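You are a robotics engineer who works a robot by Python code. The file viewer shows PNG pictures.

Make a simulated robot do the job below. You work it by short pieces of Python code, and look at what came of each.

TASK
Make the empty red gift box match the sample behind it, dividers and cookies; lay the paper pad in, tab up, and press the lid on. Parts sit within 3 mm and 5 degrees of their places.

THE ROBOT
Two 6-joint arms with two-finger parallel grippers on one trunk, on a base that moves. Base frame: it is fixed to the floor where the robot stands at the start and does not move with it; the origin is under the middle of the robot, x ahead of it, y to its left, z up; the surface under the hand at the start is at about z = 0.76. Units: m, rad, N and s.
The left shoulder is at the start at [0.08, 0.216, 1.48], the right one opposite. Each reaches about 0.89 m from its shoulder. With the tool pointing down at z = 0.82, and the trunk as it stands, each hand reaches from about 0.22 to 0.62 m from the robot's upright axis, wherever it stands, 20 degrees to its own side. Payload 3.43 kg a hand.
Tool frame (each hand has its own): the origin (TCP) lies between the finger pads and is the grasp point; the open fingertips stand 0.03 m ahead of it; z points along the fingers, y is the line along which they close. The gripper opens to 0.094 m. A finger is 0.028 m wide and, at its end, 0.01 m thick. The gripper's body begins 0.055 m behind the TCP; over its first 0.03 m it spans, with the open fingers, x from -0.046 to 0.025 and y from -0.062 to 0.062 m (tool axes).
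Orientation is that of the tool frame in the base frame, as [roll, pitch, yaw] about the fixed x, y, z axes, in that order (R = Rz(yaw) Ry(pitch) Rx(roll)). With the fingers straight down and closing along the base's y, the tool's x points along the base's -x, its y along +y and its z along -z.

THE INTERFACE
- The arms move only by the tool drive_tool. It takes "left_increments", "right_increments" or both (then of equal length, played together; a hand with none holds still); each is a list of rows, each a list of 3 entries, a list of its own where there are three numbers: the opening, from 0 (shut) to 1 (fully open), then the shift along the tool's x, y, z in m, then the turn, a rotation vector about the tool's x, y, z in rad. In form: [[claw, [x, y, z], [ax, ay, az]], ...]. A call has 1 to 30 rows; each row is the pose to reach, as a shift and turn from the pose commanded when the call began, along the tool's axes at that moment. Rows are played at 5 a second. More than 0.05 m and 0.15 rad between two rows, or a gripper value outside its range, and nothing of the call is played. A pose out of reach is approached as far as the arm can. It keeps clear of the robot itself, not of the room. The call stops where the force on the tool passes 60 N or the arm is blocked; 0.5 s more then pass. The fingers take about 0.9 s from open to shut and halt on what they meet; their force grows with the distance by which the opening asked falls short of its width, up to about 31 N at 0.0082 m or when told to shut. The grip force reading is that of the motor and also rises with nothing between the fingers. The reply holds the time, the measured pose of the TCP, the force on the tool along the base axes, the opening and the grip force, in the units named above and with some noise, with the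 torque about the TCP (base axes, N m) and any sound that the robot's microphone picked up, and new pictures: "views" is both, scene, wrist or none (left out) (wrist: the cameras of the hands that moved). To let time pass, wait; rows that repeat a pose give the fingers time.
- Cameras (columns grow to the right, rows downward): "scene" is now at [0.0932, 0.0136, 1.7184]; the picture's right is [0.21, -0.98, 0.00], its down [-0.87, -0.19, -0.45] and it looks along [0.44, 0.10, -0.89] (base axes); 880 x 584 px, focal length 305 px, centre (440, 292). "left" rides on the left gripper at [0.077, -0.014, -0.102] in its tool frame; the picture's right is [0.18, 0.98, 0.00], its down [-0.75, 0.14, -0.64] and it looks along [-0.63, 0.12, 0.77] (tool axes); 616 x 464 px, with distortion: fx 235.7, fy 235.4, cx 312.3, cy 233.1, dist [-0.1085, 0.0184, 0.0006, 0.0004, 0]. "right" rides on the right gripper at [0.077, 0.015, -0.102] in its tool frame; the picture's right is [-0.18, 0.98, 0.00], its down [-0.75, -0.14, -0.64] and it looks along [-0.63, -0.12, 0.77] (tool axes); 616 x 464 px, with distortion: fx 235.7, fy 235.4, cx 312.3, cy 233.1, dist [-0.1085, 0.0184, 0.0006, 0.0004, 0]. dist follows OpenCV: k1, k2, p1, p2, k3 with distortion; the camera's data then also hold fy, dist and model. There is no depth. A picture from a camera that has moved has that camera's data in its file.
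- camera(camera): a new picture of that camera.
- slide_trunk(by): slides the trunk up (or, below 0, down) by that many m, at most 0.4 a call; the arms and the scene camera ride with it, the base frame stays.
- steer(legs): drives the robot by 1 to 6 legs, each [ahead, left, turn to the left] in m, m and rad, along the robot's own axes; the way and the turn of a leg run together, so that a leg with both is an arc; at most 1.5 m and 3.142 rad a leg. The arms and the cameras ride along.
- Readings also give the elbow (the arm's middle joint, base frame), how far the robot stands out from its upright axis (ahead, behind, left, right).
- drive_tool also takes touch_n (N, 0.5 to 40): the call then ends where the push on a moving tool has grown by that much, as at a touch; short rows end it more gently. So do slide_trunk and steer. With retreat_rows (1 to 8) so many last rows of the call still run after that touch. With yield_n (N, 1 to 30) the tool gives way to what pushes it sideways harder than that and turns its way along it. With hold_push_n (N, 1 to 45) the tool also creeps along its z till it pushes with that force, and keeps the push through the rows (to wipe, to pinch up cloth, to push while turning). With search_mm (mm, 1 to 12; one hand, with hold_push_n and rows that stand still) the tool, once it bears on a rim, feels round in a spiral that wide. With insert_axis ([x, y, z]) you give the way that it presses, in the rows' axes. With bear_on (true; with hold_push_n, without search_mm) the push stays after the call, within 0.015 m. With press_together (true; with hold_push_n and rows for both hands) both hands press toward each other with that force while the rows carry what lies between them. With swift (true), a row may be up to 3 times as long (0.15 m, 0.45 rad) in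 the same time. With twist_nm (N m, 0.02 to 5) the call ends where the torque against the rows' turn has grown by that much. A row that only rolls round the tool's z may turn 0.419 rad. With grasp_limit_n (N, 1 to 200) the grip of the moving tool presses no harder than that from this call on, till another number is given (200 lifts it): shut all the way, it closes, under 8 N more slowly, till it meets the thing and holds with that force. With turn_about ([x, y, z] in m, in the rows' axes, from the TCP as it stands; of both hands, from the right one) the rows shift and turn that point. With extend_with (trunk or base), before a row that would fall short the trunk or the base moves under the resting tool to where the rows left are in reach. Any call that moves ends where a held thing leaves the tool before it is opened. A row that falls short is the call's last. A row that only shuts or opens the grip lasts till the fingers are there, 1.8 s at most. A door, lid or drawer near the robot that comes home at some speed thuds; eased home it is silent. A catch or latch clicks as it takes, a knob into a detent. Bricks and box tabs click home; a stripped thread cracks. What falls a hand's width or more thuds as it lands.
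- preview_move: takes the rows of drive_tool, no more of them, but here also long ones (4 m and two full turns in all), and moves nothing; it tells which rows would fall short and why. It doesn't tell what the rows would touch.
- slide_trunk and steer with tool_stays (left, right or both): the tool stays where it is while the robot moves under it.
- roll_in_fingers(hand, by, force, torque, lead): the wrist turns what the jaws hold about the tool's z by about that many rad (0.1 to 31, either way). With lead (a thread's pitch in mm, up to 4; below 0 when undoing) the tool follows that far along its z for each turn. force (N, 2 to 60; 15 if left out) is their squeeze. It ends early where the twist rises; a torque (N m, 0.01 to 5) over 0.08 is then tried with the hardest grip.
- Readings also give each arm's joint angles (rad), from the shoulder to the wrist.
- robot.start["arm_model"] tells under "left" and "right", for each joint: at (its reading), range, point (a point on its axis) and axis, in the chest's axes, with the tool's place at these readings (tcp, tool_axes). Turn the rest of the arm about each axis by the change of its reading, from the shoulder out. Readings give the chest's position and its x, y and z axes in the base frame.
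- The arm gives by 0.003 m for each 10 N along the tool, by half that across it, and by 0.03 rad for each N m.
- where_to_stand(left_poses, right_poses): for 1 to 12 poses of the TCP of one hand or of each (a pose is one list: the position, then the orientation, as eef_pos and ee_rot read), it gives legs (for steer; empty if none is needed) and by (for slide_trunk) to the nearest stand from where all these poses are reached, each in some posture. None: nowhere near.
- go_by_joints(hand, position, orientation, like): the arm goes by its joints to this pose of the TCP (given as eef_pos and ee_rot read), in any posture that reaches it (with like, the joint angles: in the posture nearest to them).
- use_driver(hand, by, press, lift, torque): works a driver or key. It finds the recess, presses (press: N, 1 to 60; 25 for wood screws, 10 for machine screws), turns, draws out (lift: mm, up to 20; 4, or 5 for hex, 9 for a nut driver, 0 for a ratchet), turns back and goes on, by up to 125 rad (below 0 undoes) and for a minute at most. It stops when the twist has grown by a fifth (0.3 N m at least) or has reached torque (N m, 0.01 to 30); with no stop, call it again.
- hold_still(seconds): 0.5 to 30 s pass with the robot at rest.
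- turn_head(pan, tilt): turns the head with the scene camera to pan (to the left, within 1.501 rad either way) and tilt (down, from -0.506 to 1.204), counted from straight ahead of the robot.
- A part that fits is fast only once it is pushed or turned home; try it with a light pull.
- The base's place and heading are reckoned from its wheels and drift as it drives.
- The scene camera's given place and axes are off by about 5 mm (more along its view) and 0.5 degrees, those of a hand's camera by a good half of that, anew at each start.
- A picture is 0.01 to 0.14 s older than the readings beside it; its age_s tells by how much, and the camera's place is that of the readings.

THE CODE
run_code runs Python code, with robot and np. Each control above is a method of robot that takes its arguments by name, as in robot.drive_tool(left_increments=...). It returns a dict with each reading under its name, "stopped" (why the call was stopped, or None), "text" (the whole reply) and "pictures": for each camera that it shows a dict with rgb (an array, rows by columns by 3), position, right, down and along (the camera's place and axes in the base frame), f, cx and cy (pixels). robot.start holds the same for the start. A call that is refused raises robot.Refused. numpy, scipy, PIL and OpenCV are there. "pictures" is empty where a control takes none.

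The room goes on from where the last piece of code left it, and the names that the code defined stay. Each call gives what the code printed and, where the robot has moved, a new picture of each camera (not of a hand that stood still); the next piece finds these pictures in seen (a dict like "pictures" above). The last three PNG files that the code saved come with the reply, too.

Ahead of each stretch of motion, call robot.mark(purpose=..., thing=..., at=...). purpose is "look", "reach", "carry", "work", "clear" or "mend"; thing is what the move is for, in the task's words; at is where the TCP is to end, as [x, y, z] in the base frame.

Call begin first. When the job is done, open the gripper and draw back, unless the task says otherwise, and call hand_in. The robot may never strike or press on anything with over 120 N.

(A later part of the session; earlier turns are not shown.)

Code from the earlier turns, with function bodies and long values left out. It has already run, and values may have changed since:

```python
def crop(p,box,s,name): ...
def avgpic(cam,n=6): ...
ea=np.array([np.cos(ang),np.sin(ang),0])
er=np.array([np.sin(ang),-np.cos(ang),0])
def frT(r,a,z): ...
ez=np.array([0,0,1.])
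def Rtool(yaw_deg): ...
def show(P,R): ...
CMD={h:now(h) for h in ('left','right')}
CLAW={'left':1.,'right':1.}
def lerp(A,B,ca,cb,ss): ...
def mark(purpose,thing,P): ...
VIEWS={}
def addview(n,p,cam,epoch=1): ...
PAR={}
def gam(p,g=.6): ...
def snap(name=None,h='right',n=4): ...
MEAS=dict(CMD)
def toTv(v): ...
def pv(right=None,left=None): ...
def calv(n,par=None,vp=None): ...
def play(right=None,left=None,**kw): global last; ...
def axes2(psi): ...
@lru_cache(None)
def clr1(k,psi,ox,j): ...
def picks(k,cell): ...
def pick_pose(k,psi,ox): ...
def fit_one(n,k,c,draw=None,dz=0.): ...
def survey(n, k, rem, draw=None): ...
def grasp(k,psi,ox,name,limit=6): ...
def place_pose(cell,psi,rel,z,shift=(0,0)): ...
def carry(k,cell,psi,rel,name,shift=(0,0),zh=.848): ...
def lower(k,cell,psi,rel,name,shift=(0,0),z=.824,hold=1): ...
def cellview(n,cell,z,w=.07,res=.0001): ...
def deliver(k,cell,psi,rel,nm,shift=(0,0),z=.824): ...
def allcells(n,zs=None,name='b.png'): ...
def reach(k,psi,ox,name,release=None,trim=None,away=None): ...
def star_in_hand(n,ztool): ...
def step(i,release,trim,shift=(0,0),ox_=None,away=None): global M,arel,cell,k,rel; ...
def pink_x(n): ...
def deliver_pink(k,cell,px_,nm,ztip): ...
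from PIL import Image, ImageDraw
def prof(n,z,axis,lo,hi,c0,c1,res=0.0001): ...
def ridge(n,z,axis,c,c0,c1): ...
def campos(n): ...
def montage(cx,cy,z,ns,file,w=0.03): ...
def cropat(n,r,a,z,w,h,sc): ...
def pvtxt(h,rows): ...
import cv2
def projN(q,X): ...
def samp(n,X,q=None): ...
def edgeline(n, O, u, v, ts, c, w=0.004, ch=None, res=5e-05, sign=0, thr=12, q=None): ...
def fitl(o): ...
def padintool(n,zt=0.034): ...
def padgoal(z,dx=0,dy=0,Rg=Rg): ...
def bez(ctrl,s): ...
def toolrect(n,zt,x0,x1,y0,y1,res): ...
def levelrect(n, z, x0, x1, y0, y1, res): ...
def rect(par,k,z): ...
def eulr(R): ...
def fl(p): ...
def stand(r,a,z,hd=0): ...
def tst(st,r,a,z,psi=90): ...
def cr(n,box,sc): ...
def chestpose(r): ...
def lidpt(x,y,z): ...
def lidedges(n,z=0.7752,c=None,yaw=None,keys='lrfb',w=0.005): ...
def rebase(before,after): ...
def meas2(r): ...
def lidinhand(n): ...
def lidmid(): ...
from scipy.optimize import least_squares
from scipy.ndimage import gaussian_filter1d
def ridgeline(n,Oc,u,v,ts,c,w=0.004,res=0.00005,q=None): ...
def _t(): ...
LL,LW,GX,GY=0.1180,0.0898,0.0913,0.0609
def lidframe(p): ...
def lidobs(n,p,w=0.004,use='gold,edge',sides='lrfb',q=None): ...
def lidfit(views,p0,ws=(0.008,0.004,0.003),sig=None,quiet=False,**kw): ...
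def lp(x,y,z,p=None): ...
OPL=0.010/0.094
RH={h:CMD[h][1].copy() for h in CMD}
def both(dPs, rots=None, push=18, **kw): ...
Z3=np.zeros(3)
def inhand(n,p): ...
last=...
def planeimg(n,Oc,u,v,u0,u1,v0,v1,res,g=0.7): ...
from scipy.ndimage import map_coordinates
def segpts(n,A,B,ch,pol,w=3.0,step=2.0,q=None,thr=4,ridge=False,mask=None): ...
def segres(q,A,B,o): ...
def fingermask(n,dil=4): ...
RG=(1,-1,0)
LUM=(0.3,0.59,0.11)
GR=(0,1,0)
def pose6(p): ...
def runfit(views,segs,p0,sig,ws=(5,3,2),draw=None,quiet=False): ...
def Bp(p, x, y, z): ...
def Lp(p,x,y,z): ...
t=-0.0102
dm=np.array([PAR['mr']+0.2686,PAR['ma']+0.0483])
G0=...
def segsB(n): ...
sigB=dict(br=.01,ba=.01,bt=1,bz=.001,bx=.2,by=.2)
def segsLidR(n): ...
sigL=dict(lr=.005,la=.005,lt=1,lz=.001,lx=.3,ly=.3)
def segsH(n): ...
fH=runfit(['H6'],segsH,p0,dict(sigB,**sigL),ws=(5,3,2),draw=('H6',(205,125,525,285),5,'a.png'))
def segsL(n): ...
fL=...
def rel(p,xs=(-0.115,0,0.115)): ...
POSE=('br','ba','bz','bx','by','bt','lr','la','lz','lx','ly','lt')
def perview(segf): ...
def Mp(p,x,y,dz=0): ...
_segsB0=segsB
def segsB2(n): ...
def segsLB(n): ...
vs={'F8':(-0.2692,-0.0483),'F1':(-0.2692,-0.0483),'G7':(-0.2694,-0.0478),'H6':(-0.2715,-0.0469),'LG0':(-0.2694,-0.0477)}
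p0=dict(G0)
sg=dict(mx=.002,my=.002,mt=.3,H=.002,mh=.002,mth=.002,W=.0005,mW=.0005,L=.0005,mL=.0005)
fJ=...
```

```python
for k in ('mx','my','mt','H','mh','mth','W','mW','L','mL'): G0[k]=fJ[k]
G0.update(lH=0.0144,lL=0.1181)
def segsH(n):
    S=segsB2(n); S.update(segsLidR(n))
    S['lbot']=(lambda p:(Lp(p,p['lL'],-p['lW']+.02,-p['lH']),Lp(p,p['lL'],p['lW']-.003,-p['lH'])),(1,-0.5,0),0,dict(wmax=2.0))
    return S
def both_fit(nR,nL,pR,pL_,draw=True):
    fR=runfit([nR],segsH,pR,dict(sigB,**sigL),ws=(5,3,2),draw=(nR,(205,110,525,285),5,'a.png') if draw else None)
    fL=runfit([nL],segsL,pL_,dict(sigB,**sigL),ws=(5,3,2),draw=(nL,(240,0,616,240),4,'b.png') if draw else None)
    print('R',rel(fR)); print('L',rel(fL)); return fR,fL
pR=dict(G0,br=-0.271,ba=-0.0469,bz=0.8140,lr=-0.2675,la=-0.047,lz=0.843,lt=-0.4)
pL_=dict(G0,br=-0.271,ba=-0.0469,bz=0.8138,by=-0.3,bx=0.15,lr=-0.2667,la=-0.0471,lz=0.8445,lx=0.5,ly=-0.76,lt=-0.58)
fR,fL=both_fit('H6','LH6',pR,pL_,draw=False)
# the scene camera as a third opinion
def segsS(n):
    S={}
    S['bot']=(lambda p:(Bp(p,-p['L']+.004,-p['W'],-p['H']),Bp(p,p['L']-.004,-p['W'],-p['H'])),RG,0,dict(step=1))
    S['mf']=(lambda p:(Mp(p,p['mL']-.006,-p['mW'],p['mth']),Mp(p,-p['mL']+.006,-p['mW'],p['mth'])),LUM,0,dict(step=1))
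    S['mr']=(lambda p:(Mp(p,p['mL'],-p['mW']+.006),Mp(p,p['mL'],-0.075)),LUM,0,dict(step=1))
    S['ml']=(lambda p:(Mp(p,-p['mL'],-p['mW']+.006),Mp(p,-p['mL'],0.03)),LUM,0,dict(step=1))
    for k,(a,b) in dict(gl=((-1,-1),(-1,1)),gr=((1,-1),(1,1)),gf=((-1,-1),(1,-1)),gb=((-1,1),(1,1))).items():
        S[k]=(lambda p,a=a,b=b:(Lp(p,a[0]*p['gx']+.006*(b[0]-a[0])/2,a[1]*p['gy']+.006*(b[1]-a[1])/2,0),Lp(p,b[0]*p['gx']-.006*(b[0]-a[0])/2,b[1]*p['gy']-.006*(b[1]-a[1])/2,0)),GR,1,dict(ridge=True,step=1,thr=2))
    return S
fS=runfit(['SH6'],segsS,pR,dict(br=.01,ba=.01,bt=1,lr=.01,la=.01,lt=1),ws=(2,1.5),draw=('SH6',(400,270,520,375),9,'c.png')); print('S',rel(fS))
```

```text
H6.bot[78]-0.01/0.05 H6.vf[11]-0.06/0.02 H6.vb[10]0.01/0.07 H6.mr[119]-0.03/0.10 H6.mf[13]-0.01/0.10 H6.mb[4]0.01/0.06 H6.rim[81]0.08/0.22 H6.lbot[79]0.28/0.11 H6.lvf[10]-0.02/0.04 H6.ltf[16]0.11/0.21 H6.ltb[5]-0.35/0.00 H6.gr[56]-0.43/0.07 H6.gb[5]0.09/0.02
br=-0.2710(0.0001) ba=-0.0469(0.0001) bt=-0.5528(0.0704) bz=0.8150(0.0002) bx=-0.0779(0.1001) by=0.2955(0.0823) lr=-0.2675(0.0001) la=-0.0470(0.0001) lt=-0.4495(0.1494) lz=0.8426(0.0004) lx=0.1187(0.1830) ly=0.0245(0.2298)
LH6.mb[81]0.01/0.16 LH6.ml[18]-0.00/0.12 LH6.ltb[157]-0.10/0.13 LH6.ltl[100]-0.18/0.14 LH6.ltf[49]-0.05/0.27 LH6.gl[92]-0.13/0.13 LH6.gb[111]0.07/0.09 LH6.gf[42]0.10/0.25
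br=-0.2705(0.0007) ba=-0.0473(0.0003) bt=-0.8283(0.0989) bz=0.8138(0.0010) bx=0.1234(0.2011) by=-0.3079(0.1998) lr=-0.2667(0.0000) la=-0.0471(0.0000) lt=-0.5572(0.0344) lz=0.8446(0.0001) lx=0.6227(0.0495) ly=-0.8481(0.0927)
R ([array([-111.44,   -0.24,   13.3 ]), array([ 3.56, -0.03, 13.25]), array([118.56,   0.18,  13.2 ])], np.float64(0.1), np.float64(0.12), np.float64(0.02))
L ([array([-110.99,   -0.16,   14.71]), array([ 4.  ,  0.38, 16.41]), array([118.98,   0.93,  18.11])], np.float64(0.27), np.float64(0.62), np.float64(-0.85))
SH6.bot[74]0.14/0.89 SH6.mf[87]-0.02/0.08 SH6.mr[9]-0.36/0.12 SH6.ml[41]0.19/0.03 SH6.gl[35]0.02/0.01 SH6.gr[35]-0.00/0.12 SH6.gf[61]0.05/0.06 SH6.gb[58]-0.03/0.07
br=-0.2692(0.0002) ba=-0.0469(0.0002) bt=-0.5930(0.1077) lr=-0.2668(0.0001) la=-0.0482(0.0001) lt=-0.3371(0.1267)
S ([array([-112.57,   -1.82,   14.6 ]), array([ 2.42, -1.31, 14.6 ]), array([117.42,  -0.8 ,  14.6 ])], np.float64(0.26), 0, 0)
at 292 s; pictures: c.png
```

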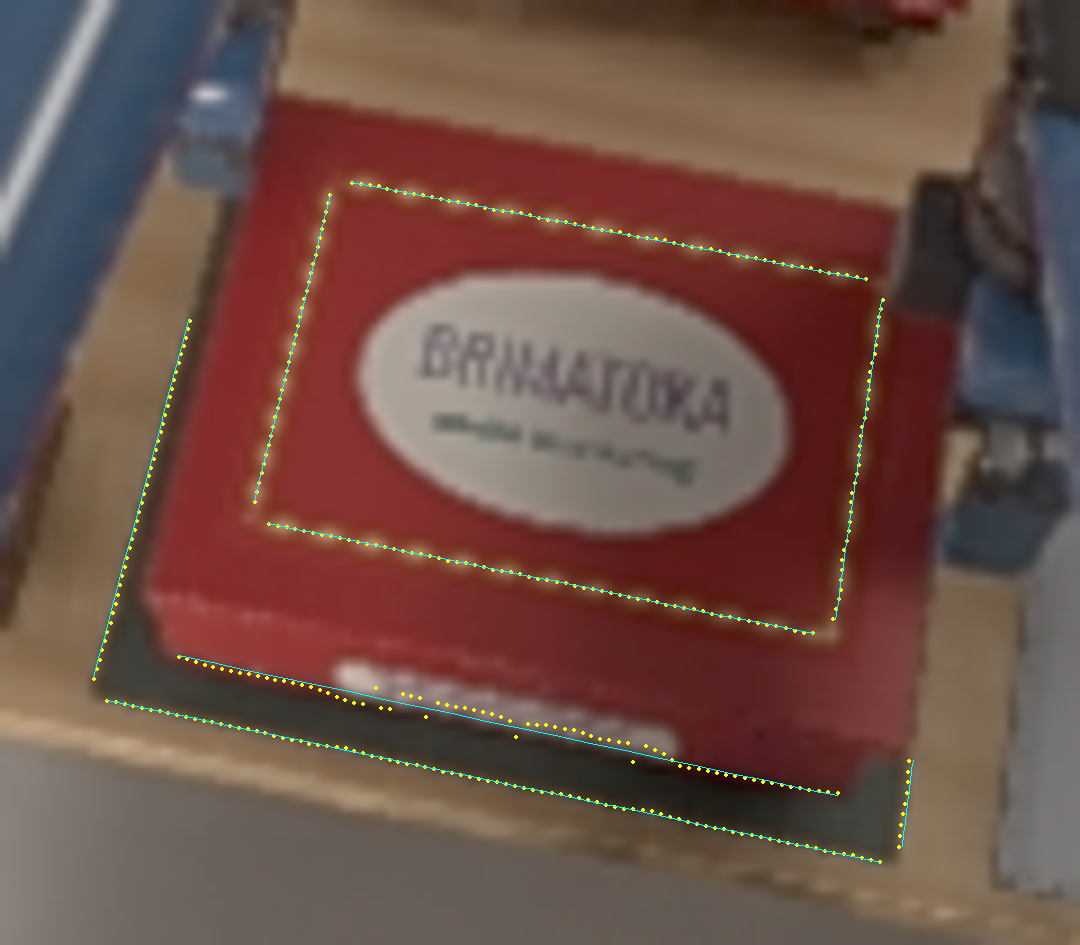

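```python
for h in RH:   # the base's small turn
    pass
ss=np.array([0.06,0.2,0.4,0.6,0.8,0.94,1.0,1.0,1.0])
d=-er*0.0037-ez*0.0105; w=ez*np.radians(-0.15)+er*np.radians(-0.3)
mark('carry','lid',frT(-0.271+0.1318,-0.0469+0.027,0.832))
r=both([d*s for s in ss],[w*s for s in ss],push=18)
snap('H7',n=8); snap('LH7','left',n=8)
def adv(p,d,w=Z3):
    p=dict(p); dd=toTv(d); ww=np.degrees(toTv(w)); p['lr']+=dd[0]; p['la']+=dd[1]; p['lz']+=dd[2]; p['lx']+=ww[0]; p['ly']+=ww[1]; p['lt']+=ww[2]; return p
pR=adv(dict(pR,bz=0.8145,by=0.2),d,w); pL_=adv(pL_,d,w)
def segsH(n):
    S=segsB2(n); S.update(segsLidR(n))
    S['lbot']=(lambda p:(Lp(p,p['lL'],-p['lW']+.02,-p['lH']),Lp(p,p['lL'],p['lW']-.003,-p['lH'])),(1,-0.5,0),0,dict(wmax=2.0))
    S['vf']=(lambda p:(Bp(p,p['L'],-p['W'],-p['H']+.004),Bp(p,p['L'],-p['W'],-0.017)),RG,0,dict(step=1))
    return S
fR,fL=both_fit('H7','LH7',pR,pL_)
```

```text
left T=[-0.4015  0.0231  0.8478] yaw=90.14 tilt(r,a)=-1.49,-0.34 F [-18.1   1.1  -1. ] Fm [-18.5   2.3  -0.3] Tq [ 0.06  0.34 -0.05] open 0.0094
right T=[-0.1382 -0.0186  0.8497] yaw=89.59 tilt(r,a)=0.67,-0.57 F [18.5 -2.3 -2.3] Fm [18.3 -2.3 -0.2] Tq [ 0.03 -0.38 -0.11] open 0.0912
span 0.2633 t 293.9 stopped None
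H7.bot[82]-0.03/0.05 H7.vf[25]-0.02/0.12 H7.vb[7]0.03/0.10 H7.mr[125]-0.01/0.10 H7.mf[14]0.05/0.05 H7.mb[4]-0.03/0.03 H7.lbot[6]-0.00/0.10 H7.lvf[10]-0.01/0.05 H7.ltf[16]0.07/0.21 H7.ltb[4]-0.09/0.04 H7.gr[56]-0.04/0.15 H7.gb[5]0.05/0.08
br=-0.2700(0.0001) ba=-0.0470(0.0001) bt=-0.4984(0.0739) bz=0.8145(0.0003) bx=-0.1419(0.1065) by=0.2218(0.1355) lr=-0.2705(0.0001) la=-0.0474(0.0001) lt=0.0449(0.1223) lz=0.8313(0.0006) lx=-0.5824(0.1292) ly=-0.6191(0.3536)
LH7.mb[85]-0.01/0.20 LH7.ml[19]-0.01/0.10 LH7.ltb[161]-0.07/0.17 LH7.ltl[100]-0.14/0.15 LH7.ltf[49]-0.09/0.27 LH7.gl[92]-0.13/0.14 LH7.gb[112]0.06/0.10 LH7.gf[42]0.12/0.26
br=-0.2697(0.0007) ba=-0.0474(0.0003) bt=-0.8875(0.0982) bz=0.8138(0.0010) bx=0.1161(0.2024) by=-0.3106(0.2000) lr=-0.2698(0.0000) la=-0.0467(0.0000) lt=-0.5602(0.0346) lz=0.8339(0.0001) lx=0.0682(0.0496) ly=-0.9593(0.0944)
R ([array([-115.27,   -1.63,    1.18]), array([-0.28, -0.54,  2.42]), array([114.71,   0.55,   3.66])], np.float64(0.54), np.float64(-0.58), np.float64(-0.62))
L ([array([-114.87,    0.07,    3.79]), array([0.11, 0.72, 5.72]), array([115.1 ,   1.38,   7.64])], np.float64(0.33), np.float64(0.07), np.float64(-0.96))
at 294 s; pictures: scene, right, left, a.png, b.png
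```

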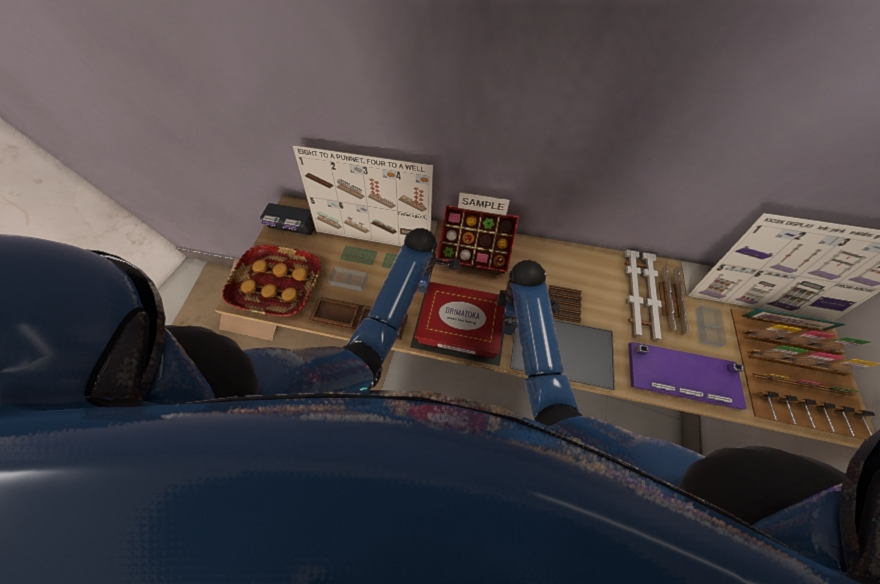

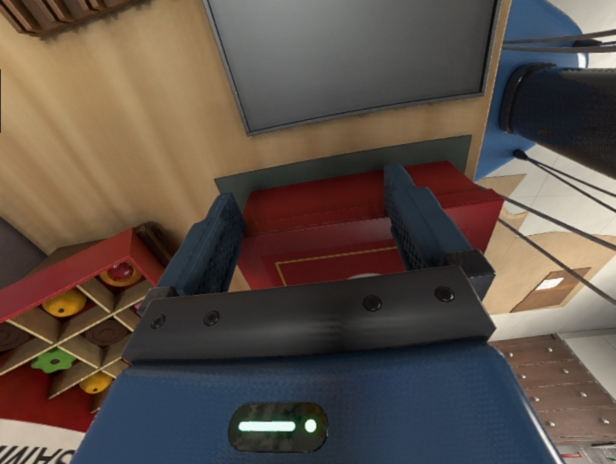

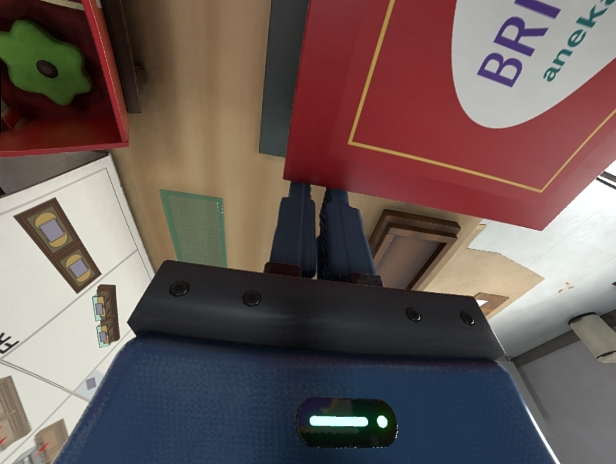

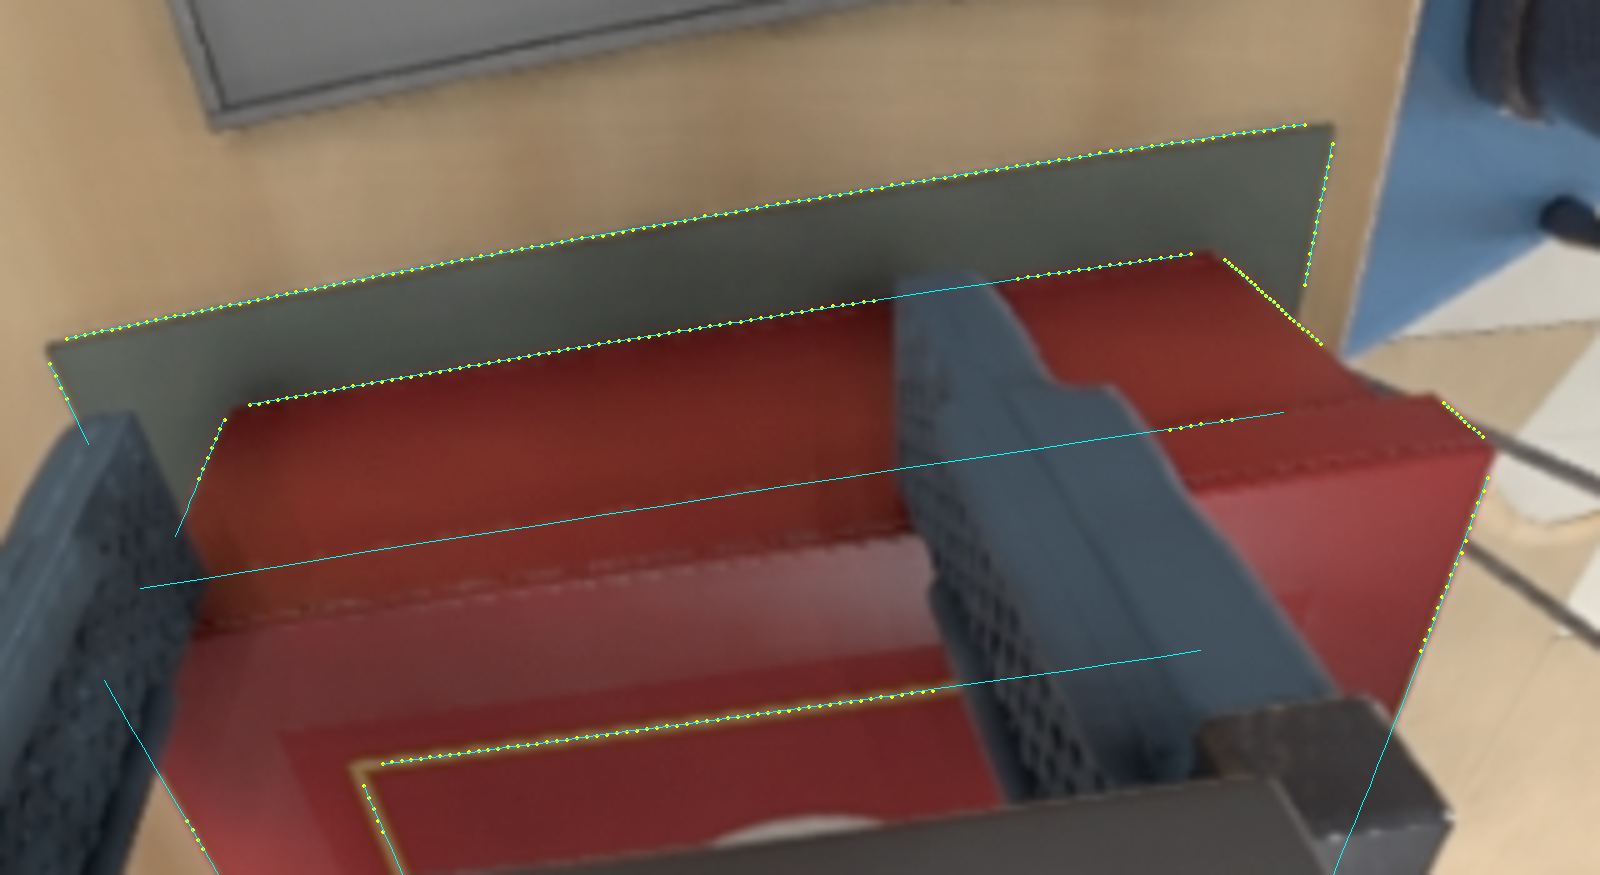

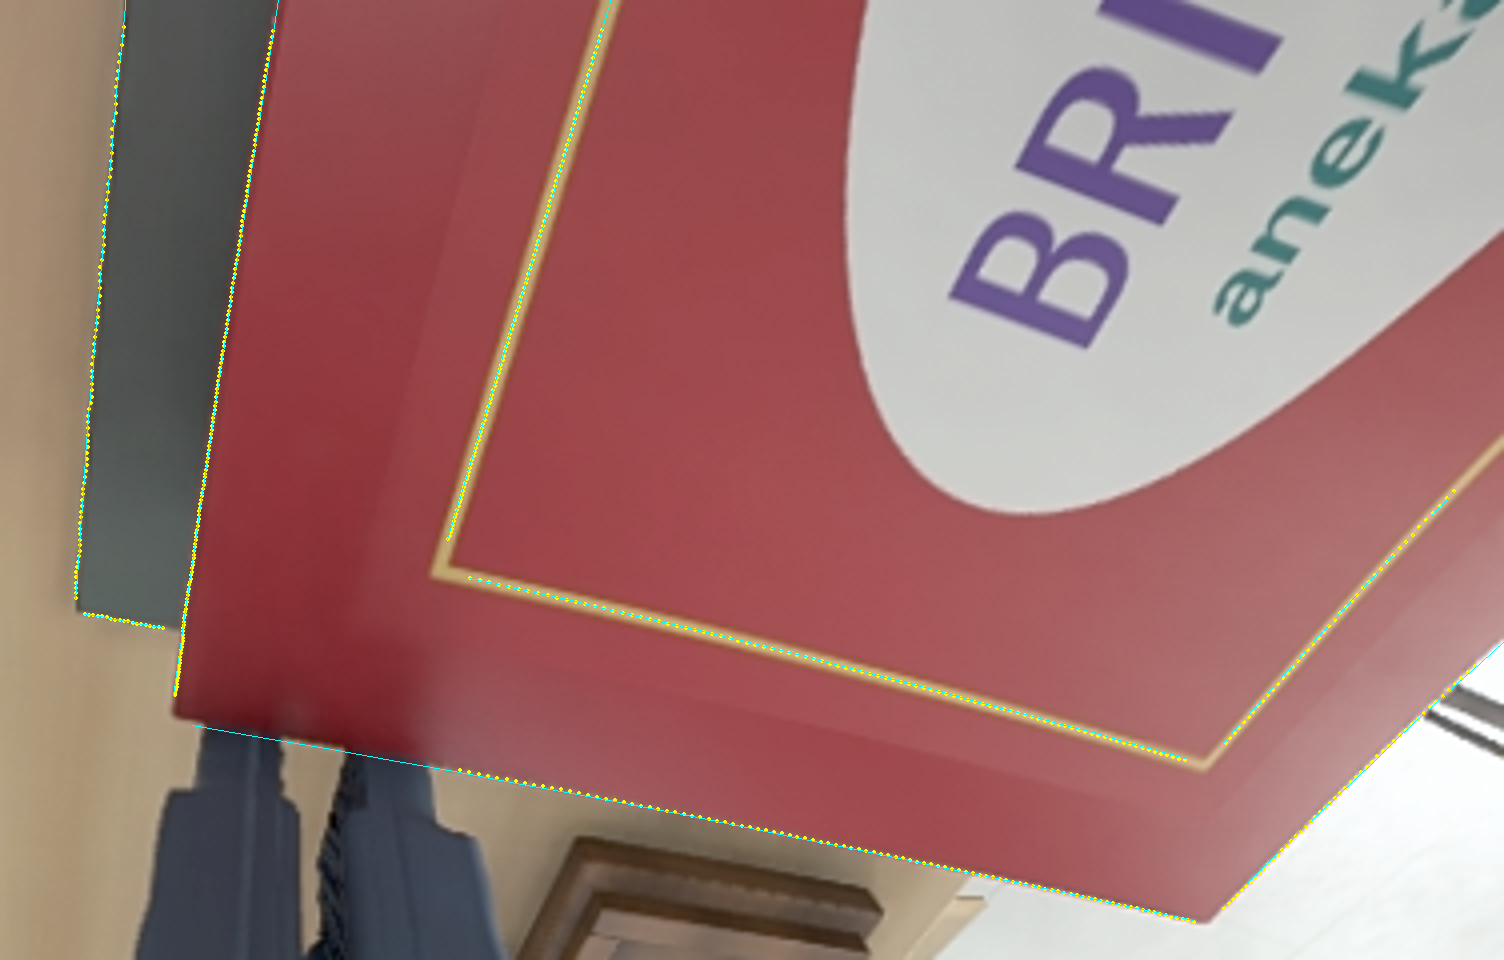

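```python
zs=np.array([0.5,1.3,2.2,3.1,4.0,5.0,6.0,7.2,8.6,10.0,11.4,12.8,14.0,15.0,16.0])*1e-3
w=ez*np.radians(-0.14)+er*np.radians(0.1)
dl=-ea*0.0003+er*0.0001
f=np.minimum(1,np.arange(1,len(zs)+1)/2)
mark('work','lid',frT(-0.27+0.1318,-0.047+0.027,0.834))
z0={h:MEAS[h][0][2] for h in MEAS}
r=both([dl*a-ez*z for a,z in zip(f,zs)],[w*a for a in f],push=18,touch_n=3)
print({h:round((MEAS[h][0][2]-z0[h])*1000,1) for h in MEAS}); print(r['text'])
snap('H8',n=8); snap('LH8','left',n=8)
dz=np.mean([MEAS[h][0][2]-z0[h] for h in MEAS])
pR8=adv(dict(pR,br=-0.2702,lr=-0.2704),dl+ez*dz,w); pL8=adv(dict(pL_,br=-0.2702,lr=-0.27),dl+ez*dz,w)
fR,fL=both_fit('H8','LH8',pR8,pL8)
```

```text
left T=[-0.4013  0.0229  0.8459] yaw=90.10 tilt(r,a)=-1.66,-0.09 F [-0.7  0.7  0.6] Fm None Tq [ 0.04 -0.03  0.01] open 0.0098
right T=[-0.1371 -0.0201  0.8468] yaw=89.35 tilt(r,a)=0.75,-0.51 F [1.5 0.2 0.4] Fm None Tq [-0.03 -0.02 -0.01] open 0.0916
span 0.2643 t 295.5 stopped stopped in row 6 (right hand): the force on the tool changed by as much as was asked; the commanded pose now lies on the row's line, as far along as the tool got
{'stopped in row 6 (right hand)': "the force on the tool changed by as much as was asked; the commanded pose now lies on the row's line, as far along as the tool got"}
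{'left': np.float64(-1.9), 'right': np.float64(-2.8)}
time: 295.5
left_eef_pos: [0.7684, 0.3644, 0.8446]
left_ee_rot: [3.141, 0.028, -1.944]
left_wrist_force: [0.9, 0.4, 0.6]
left_ft_torque: [-0.04, -0.03, 0.01]
left_opening: 0.0098
left_gripper_force: 0.1
left_joint angles: [-0.168, 0.197, 0.0, 1.452, -0.028, -1.656, 1.737]
left_elbow: [0.4929, 0.5235, 1.0603]
right_eef_pos: [0.6312, 0.1347, 0.8462]
right_ee_rot: [3.133, -0.013, -1.958]
right_wrist_force: [-0.4, -1.5, 0.4]
right_ft_torque: [-0.01, 0.04, -0.01]
right_opening: 0.0916
right_gripper_force: 0.0
right_joint angles: [-0.272, 0.101, 0.0, 1.578, -0.01, -1.691, -1.288]
right_elbow: [0.3152, 0.1693, 1.0531]
left joints allow a turn about the tool's z of: [4.712, -1.222]
right joints allow a turn about the tool's z of: [4.189, -1.571]
trunk travel left (down, up): [-0.742, 0.098]
robot x, y, heading: [0.2501, 0.4078, -0.375]
stands out: [0.549, 0.386, 0.348, 0.378]
chest position: [0.2478, 0.4074, 1.4117]
chest axes: [[0.9305, -0.3663, -0.0002], [0.3663, 0.9305, 0.0003], [0.0001, -0.0004, 1.0]]
head pan, tilt: [0.213, 1.107]
stopped in row 6 (right hand): the force on the tool changed by as much as was asked; the commanded pose now lies on the row's line, as far along as the tool got
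H8.bot[83]-0.05/0.06 H8.vf[26]-0.08/0.06 H8.vb[6]0.05/0.03 H8.mr[127]-0.01/0.09 H8.mf[14]0.02/0.05 H8.mb[3]-0.05/0.02 H8.lbot[49]-0.02/0.14 H8.lvf[10]0.06/1.25
br=-0.2695(0.0001) ba=-0.0477(0.0001) bt=-0.4812(0.0758) bz=0.8150(0.0003) bx=-0.1330(0.1106) by=0.2237(0.1407) lr=-0.2715(0.0009) la=-0.0485(0.0011) lt=-0.6687(0.3230) lz=0.8302(0.0010) lx=0.0786(0.4532) ly=0.3277(0.5290)
LH8.mb[86]0.01/0.17 LH8.ml[19]-0.01/0.06 LH8.ltb[129]-0.07/0.15 LH8.ltl[99]-0.20/0.23 LH8.ltf[55]-0.07/0.35 LH8.gl[87]-0.17/0.09 LH8.gb[93]0.08/0.10 LH8.gf[38]0.13/0.24
br=-0.2706(0.0007) ba=-0.0472(0.0003) bt=-0.8065(0.0981) bz=0.8138(0.0010) bx=0.1486(0.1979) by=-0.2988(0.1995) lr=-0.2699(0.0001) la=-0.0468(0.0000) lt=-0.7974(0.0360) lz=0.8209(0.0001) lx=0.6054(0.0566) ly=-0.6946(0.1041)
R ([array([-117.11,   -0.46,    1.4 ]), array([-2.11, -0.83,  0.74]), array([112.89,  -1.21,   0.09])], np.float64(-0.19), np.float64(0.08), np.float64(0.33))
L ([array([-114.15,    0.51,   -8.71]), array([ 0.85,  0.53, -7.31]), array([115.84,   0.55,  -5.92])], np.float64(0.01), np.float64(0.61), np.float64(-0.69))
at 295 s; pictures: scene, right, a.png, b.png
```

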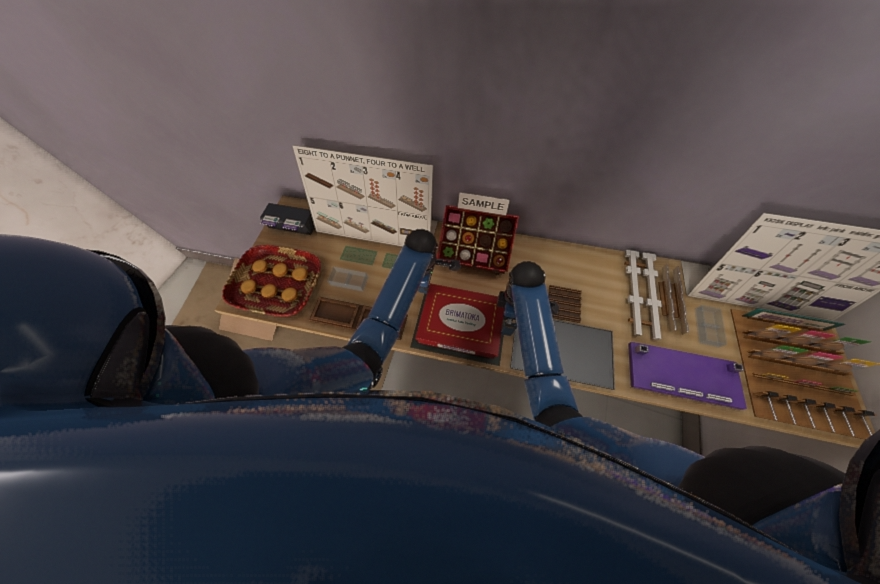

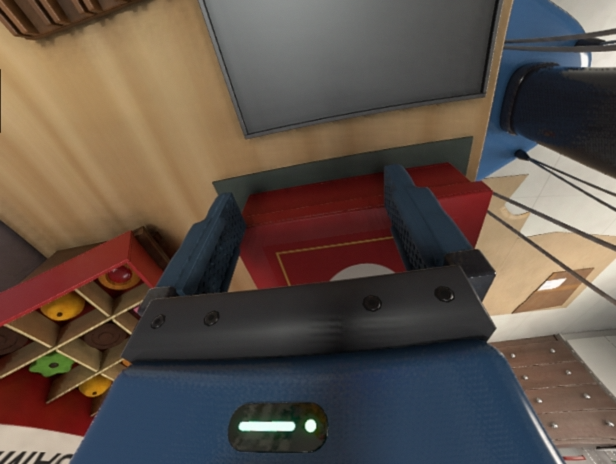

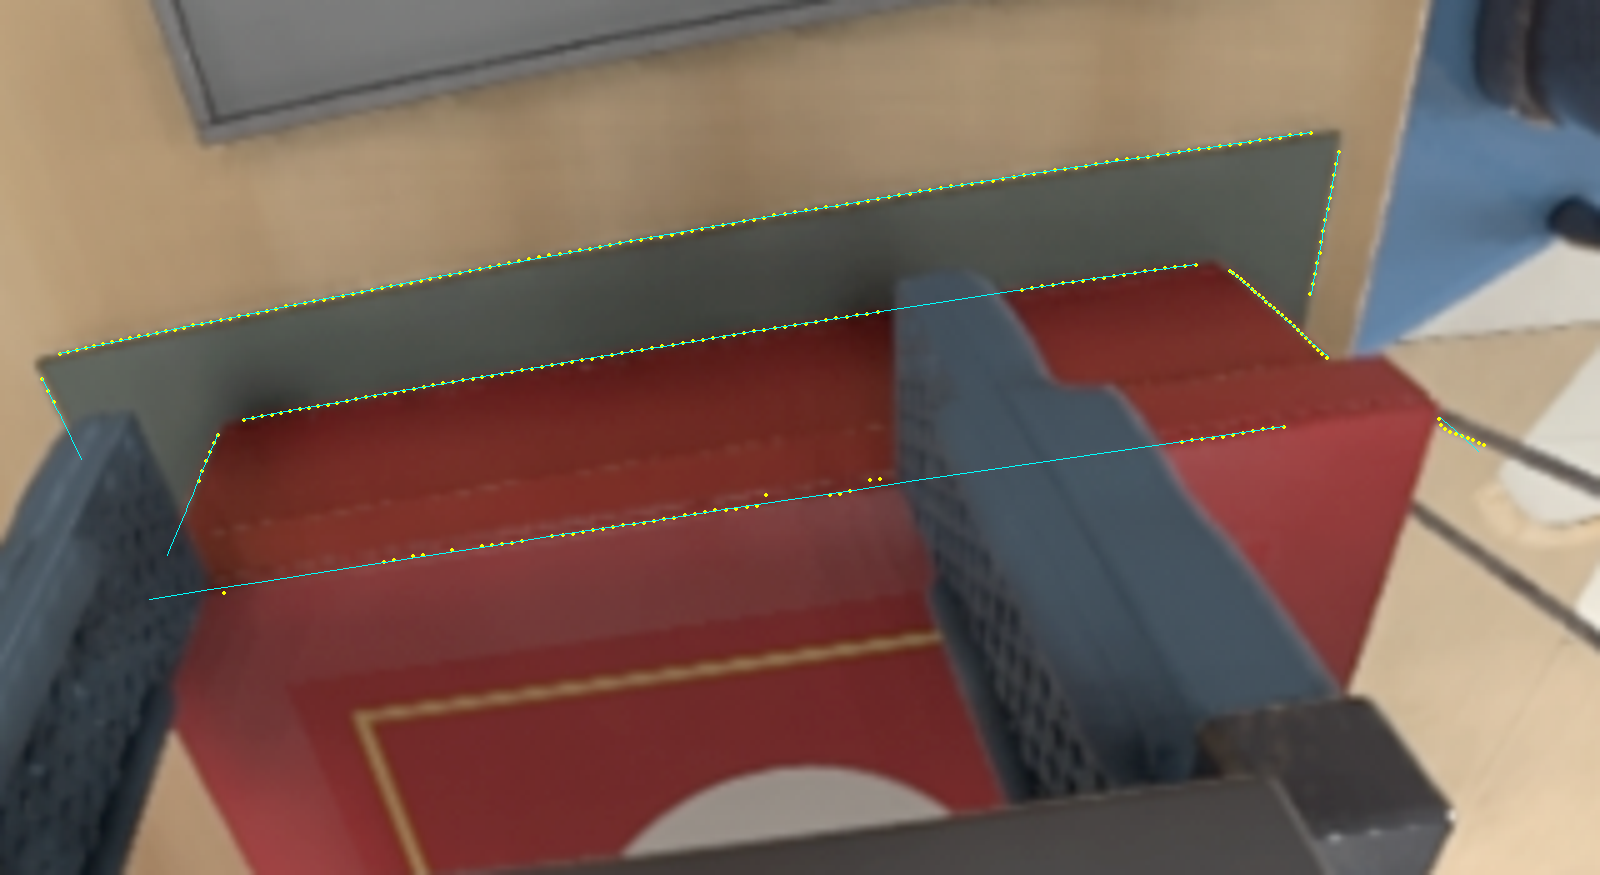

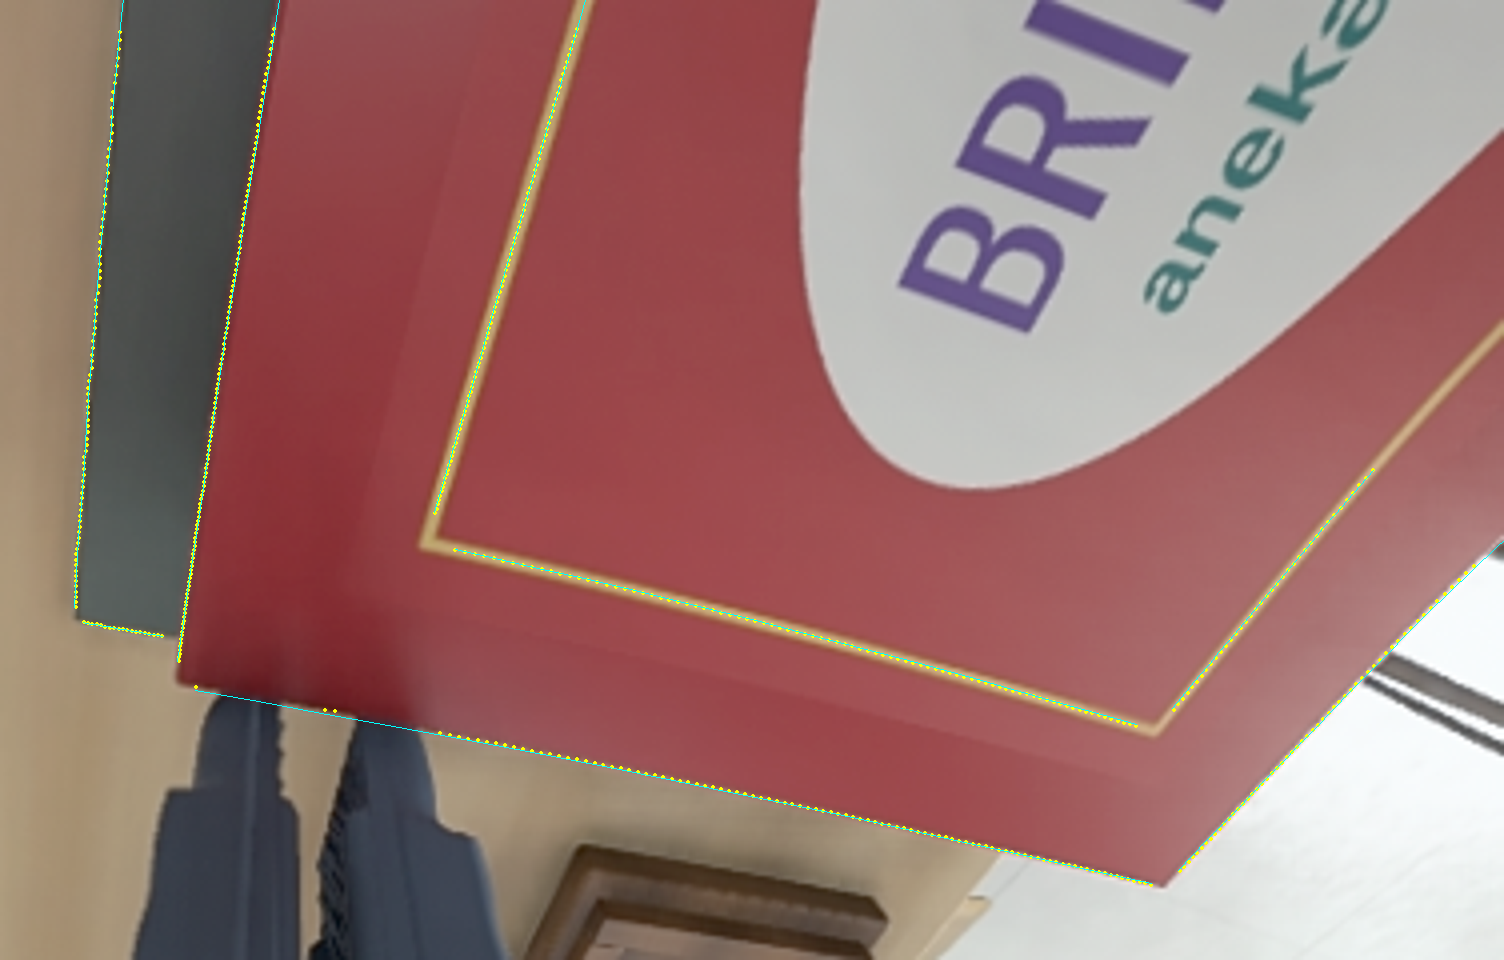

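```python
pR8=dict(pR8,lz=0.8205,lr=-0.2698,la=-0.0476,lx=0,ly=0.1,lt=-0.55)
def segsH(n):
    S=segsB2(n); S.update(segsLidR(n))
    S.pop('lbot')
    S['lbf']=(lambda p:(Lp(p,p['lL'],-p['lW']+.001,-p['lH']),Lp(p,p['lL'],-p['lW']+.006,-p['lH'])),RG,0,dict(step=0.7,wmax=2))
    S['vf']=(lambda p:(Bp(p,p['L'],-p['W'],-p['H']+.004),Bp(p,p['L'],-p['W'],-0.022)),RG,0,dict(step=1))
    S['vb']=(lambda p:(Bp(p,p['L'],p['W'],-p['H']+.004),Bp(p,p['L'],p['W'],-0.022)),RG,0,dict(step=1))
    return S
fR,fL=both_fit('H8','LH8',pR8,dict(pL8,lz=0.821))
for h,f in (('left',fL),('right',fR)):
    P,R=MEAS[h][:2]; c,Rl=lidframe([f[k] for k in ('lr','la','lz','lx','ly','lt')])
    op=last[h+'_opening']/2+0.005
    print(h,[np.round(Rl.T@(P+R@np.array([0.0138 if h=='left' else -0.0138,s*op,0.0294])-c)*1000,1) for s in (-1,1)])
Sn=avgpic('scene',10); addview('SH8',Sn,'scene'); crop(gam(Sn,.7),(400,270,520,375),9,'c.png')
```

```text
H8.bot[83]-0.05/0.06 H8.vf[21]-0.05/0.05 H8.vb[12]0.05/0.02 H8.mr[127]-0.02/0.09 H8.mf[14]0.02/0.06 H8.mb[3]-0.05/0.01 H8.lvf[7]-0.13/0.08 H8.ltf[19]0.08/0.19 H8.ltb[11]-0.08/0.13 H8.gr[54]-0.07/0.10 H8.gb[10]0.12/0.15
br=-0.2694(0.0001) ba=-0.0477(0.0001) bt=-0.5035(0.0742) bz=0.8152(0.0003) bx=-0.0894(0.1079) by=0.3076(0.1551) lr=-0.2695(0.0001) la=-0.0478(0.0001) lt=-0.1773(0.1208) lz=0.8179(0.0005) lx=-0.3312(0.1310) ly=-0.5871(0.3286)
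LH8.mb[86]0.01/0.17 LH8.ml[19]-0.01/0.06 LH8.ltb[129]-0.08/0.15 LH8.ltl[99]-0.20/0.23 LH8.ltf[55]-0.07/0.35 LH8.gl[87]-0.17/0.09 LH8.gb[92]0.09/0.09 LH8.gf[38]0.13/0.23
br=-0.2706(0.0007) ba=-0.0472(0.0003) bt=-0.8065(0.0981) bz=0.8138(0.0010) bx=0.1486(0.1979) by=-0.2988(0.1995) lr=-0.2699(0.0001) la=-0.0469(0.0000) lt=-0.7973(0.0360) lz=0.8209(0.0001) lx=0.6050(0.0566) ly=-0.6831(0.1033)
R ([array([-114.88,   -0.88,  -12.87]), array([  0.12,  -0.22, -11.69]), array([115.11,   0.43, -10.51])], np.float64(0.33), np.float64(-0.33), np.float64(-0.59))
L ([array([-114.15,    0.51,   -8.7 ]), array([ 0.84,  0.53, -7.33]), array([115.84,   0.54,  -5.96])], np.float64(0.01), np.float64(0.6), np.float64(-0.68))
left [array([-119.6,   78. ,   -4.2]), array([-119.3,   58.2,   -3.9])]
right [array([119.3,  78.8,  -1.9]), array([118.4, -22.8,  -1.6])]
at 295 s; pictures: a.png, b.png, c.png
```

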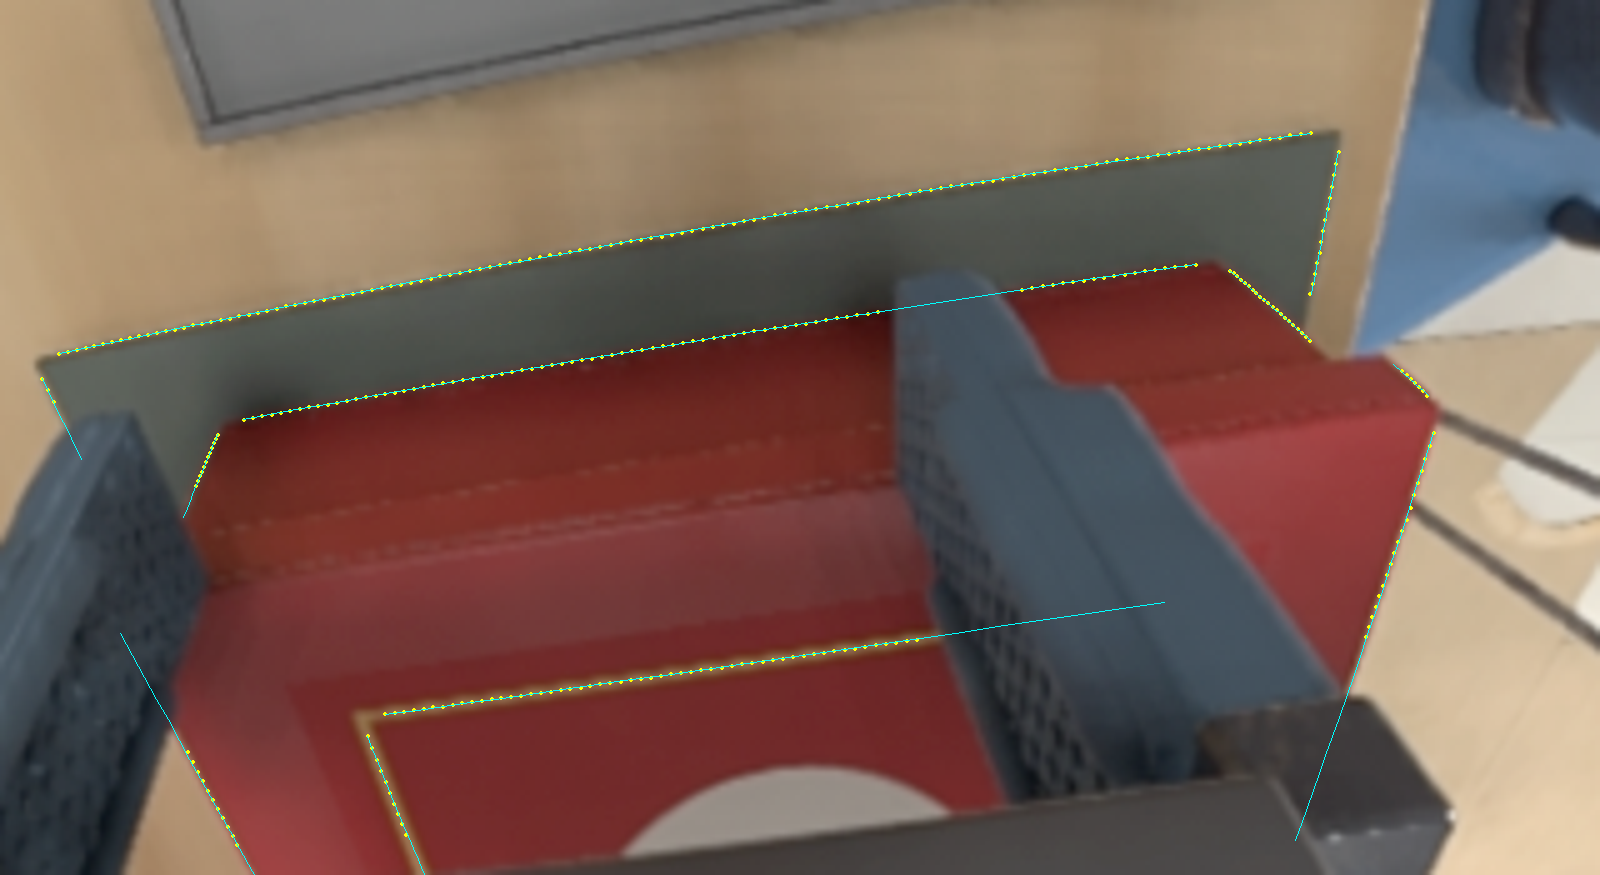

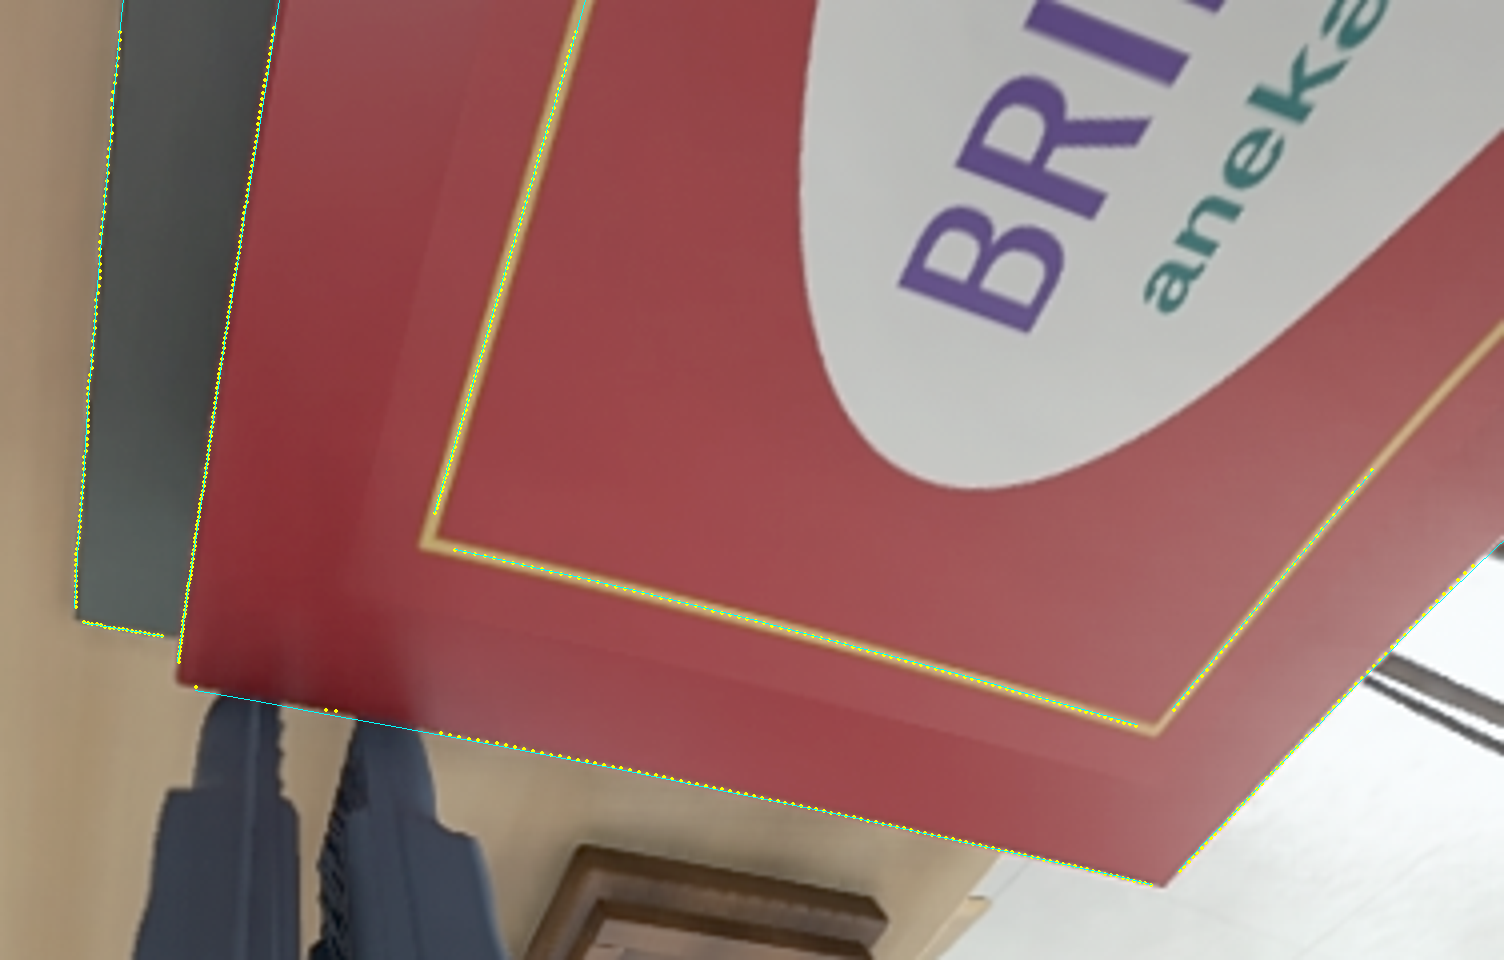

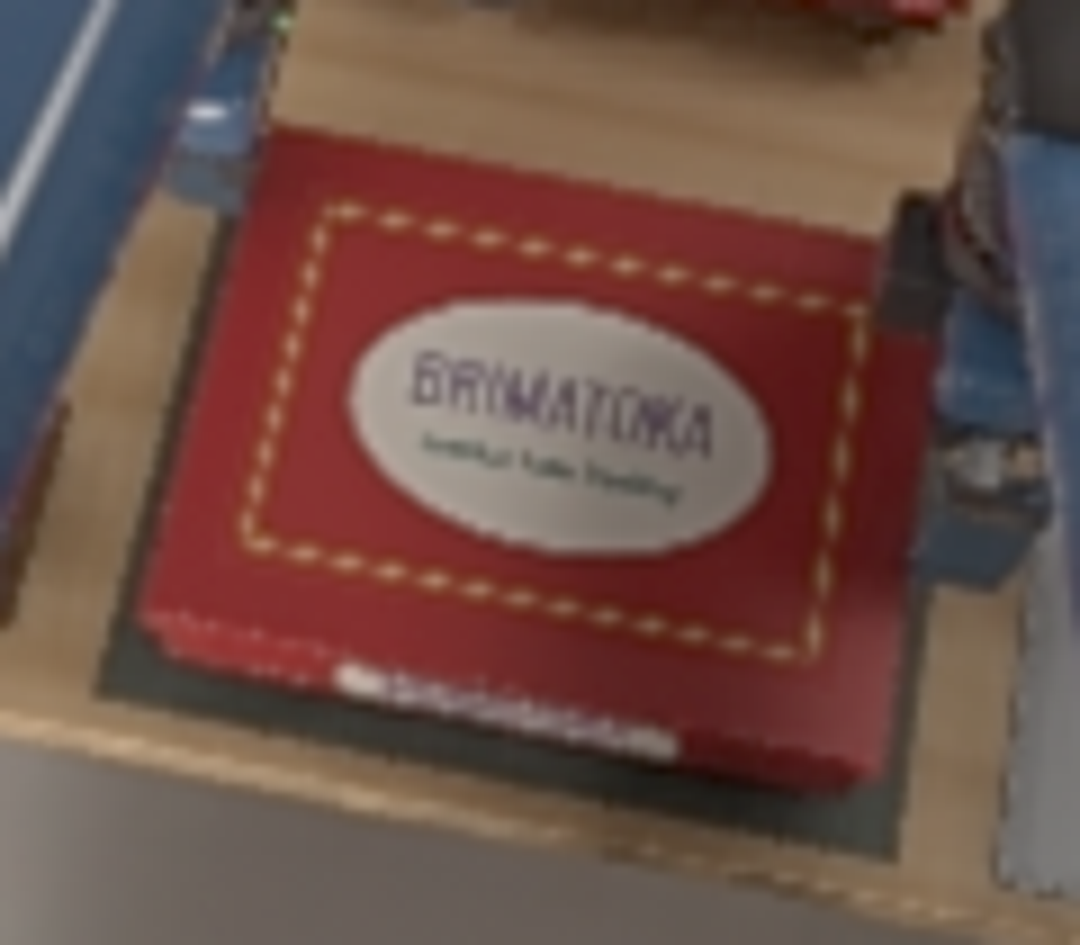

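```python
for h in ('left','right'): CMD[h]=(MEAS[h][0].copy(),MEAS[h][1].copy())
CLAW['left']=OPL; CLAW['right']=1.0
pB_=np.array([-0.2699,-0.0473,0.8193,0,0,-0.6]); RL=Rtool(89.4)
ztouch=0.8193+0.0294
GLp=lp(-0.098,0,ztouch+0.003,pB_); GRp=lp(0.098,0,ztouch+0.003,pB_)
ss=[0.0,0.0,0.15,0.45,0.78,0.96,1.0]; zz=[0.851,0.856,0.858,0.858,0.8565,0.854,ztouch+0.003]
def hop(h,G,c0,c1,out):
    rows=[]
    for i,(s,z) in enumerate(zip(ss,zz)):
        (P,R,c),=lerp(CMD[h],(G,RL),c0,c1,[s]); P=P.copy(); P[2]=z
        if i<2: P=P+er*out
        rows.append((P,R,c1 if i>=2 else c0))
    return rows
rl=hop('left',GLp,OPL,1.0,-0.001); rr=hop('right',GRp,1.0,1.0,0.001)
print(pv(right=rr,left=rl))
mark('work','lid',lp(0.098,0,ztouch-0.002,pB_))
r=play(right=rr,left=rl)
snap('H9',n=6); snap('LH9','left',n=6)
pz9=lidfit(['LH9'],pB_+np.array([0,0,0.0015,0.3,-0.6,-0.1]))
```

```text
True
right T=[-0.1723 -0.0485  0.8511] yaw=89.30 tilt(r,a)=0.03,-0.08 err(mm) [-0.4 -0.2 -0.6] open 0.0916 grip 0.0 F [ 0.6  0.3 -0.2] Tq [0. 0. 0.] t 297.3
left T=[-0.3682 -0.0472  0.8529] yaw=89.29 tilt(r,a)=0.00,-0.13 err(mm) [-0.3 -1.   1.2] open 0.0939 grip 0.1 F [ 0.  -0.1  0. ] Tq [ 0.   -0.01  0.  ] t 297.3
lid [-0.2697 -0.0478  0.819 ] [-0.01 -0.22 -0.73]
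   LH9.eb[20]-0.0/0.0 LH9.ef[25]0.1/0.1 LH9.el[20]0.0/0.1 LH9.gb[15]0.1/0.0 LH9.gf[20]-0.1/0.1 LH9.gl[19]-0.0/0.0
at 297 s; pictures: scene, right, left
```

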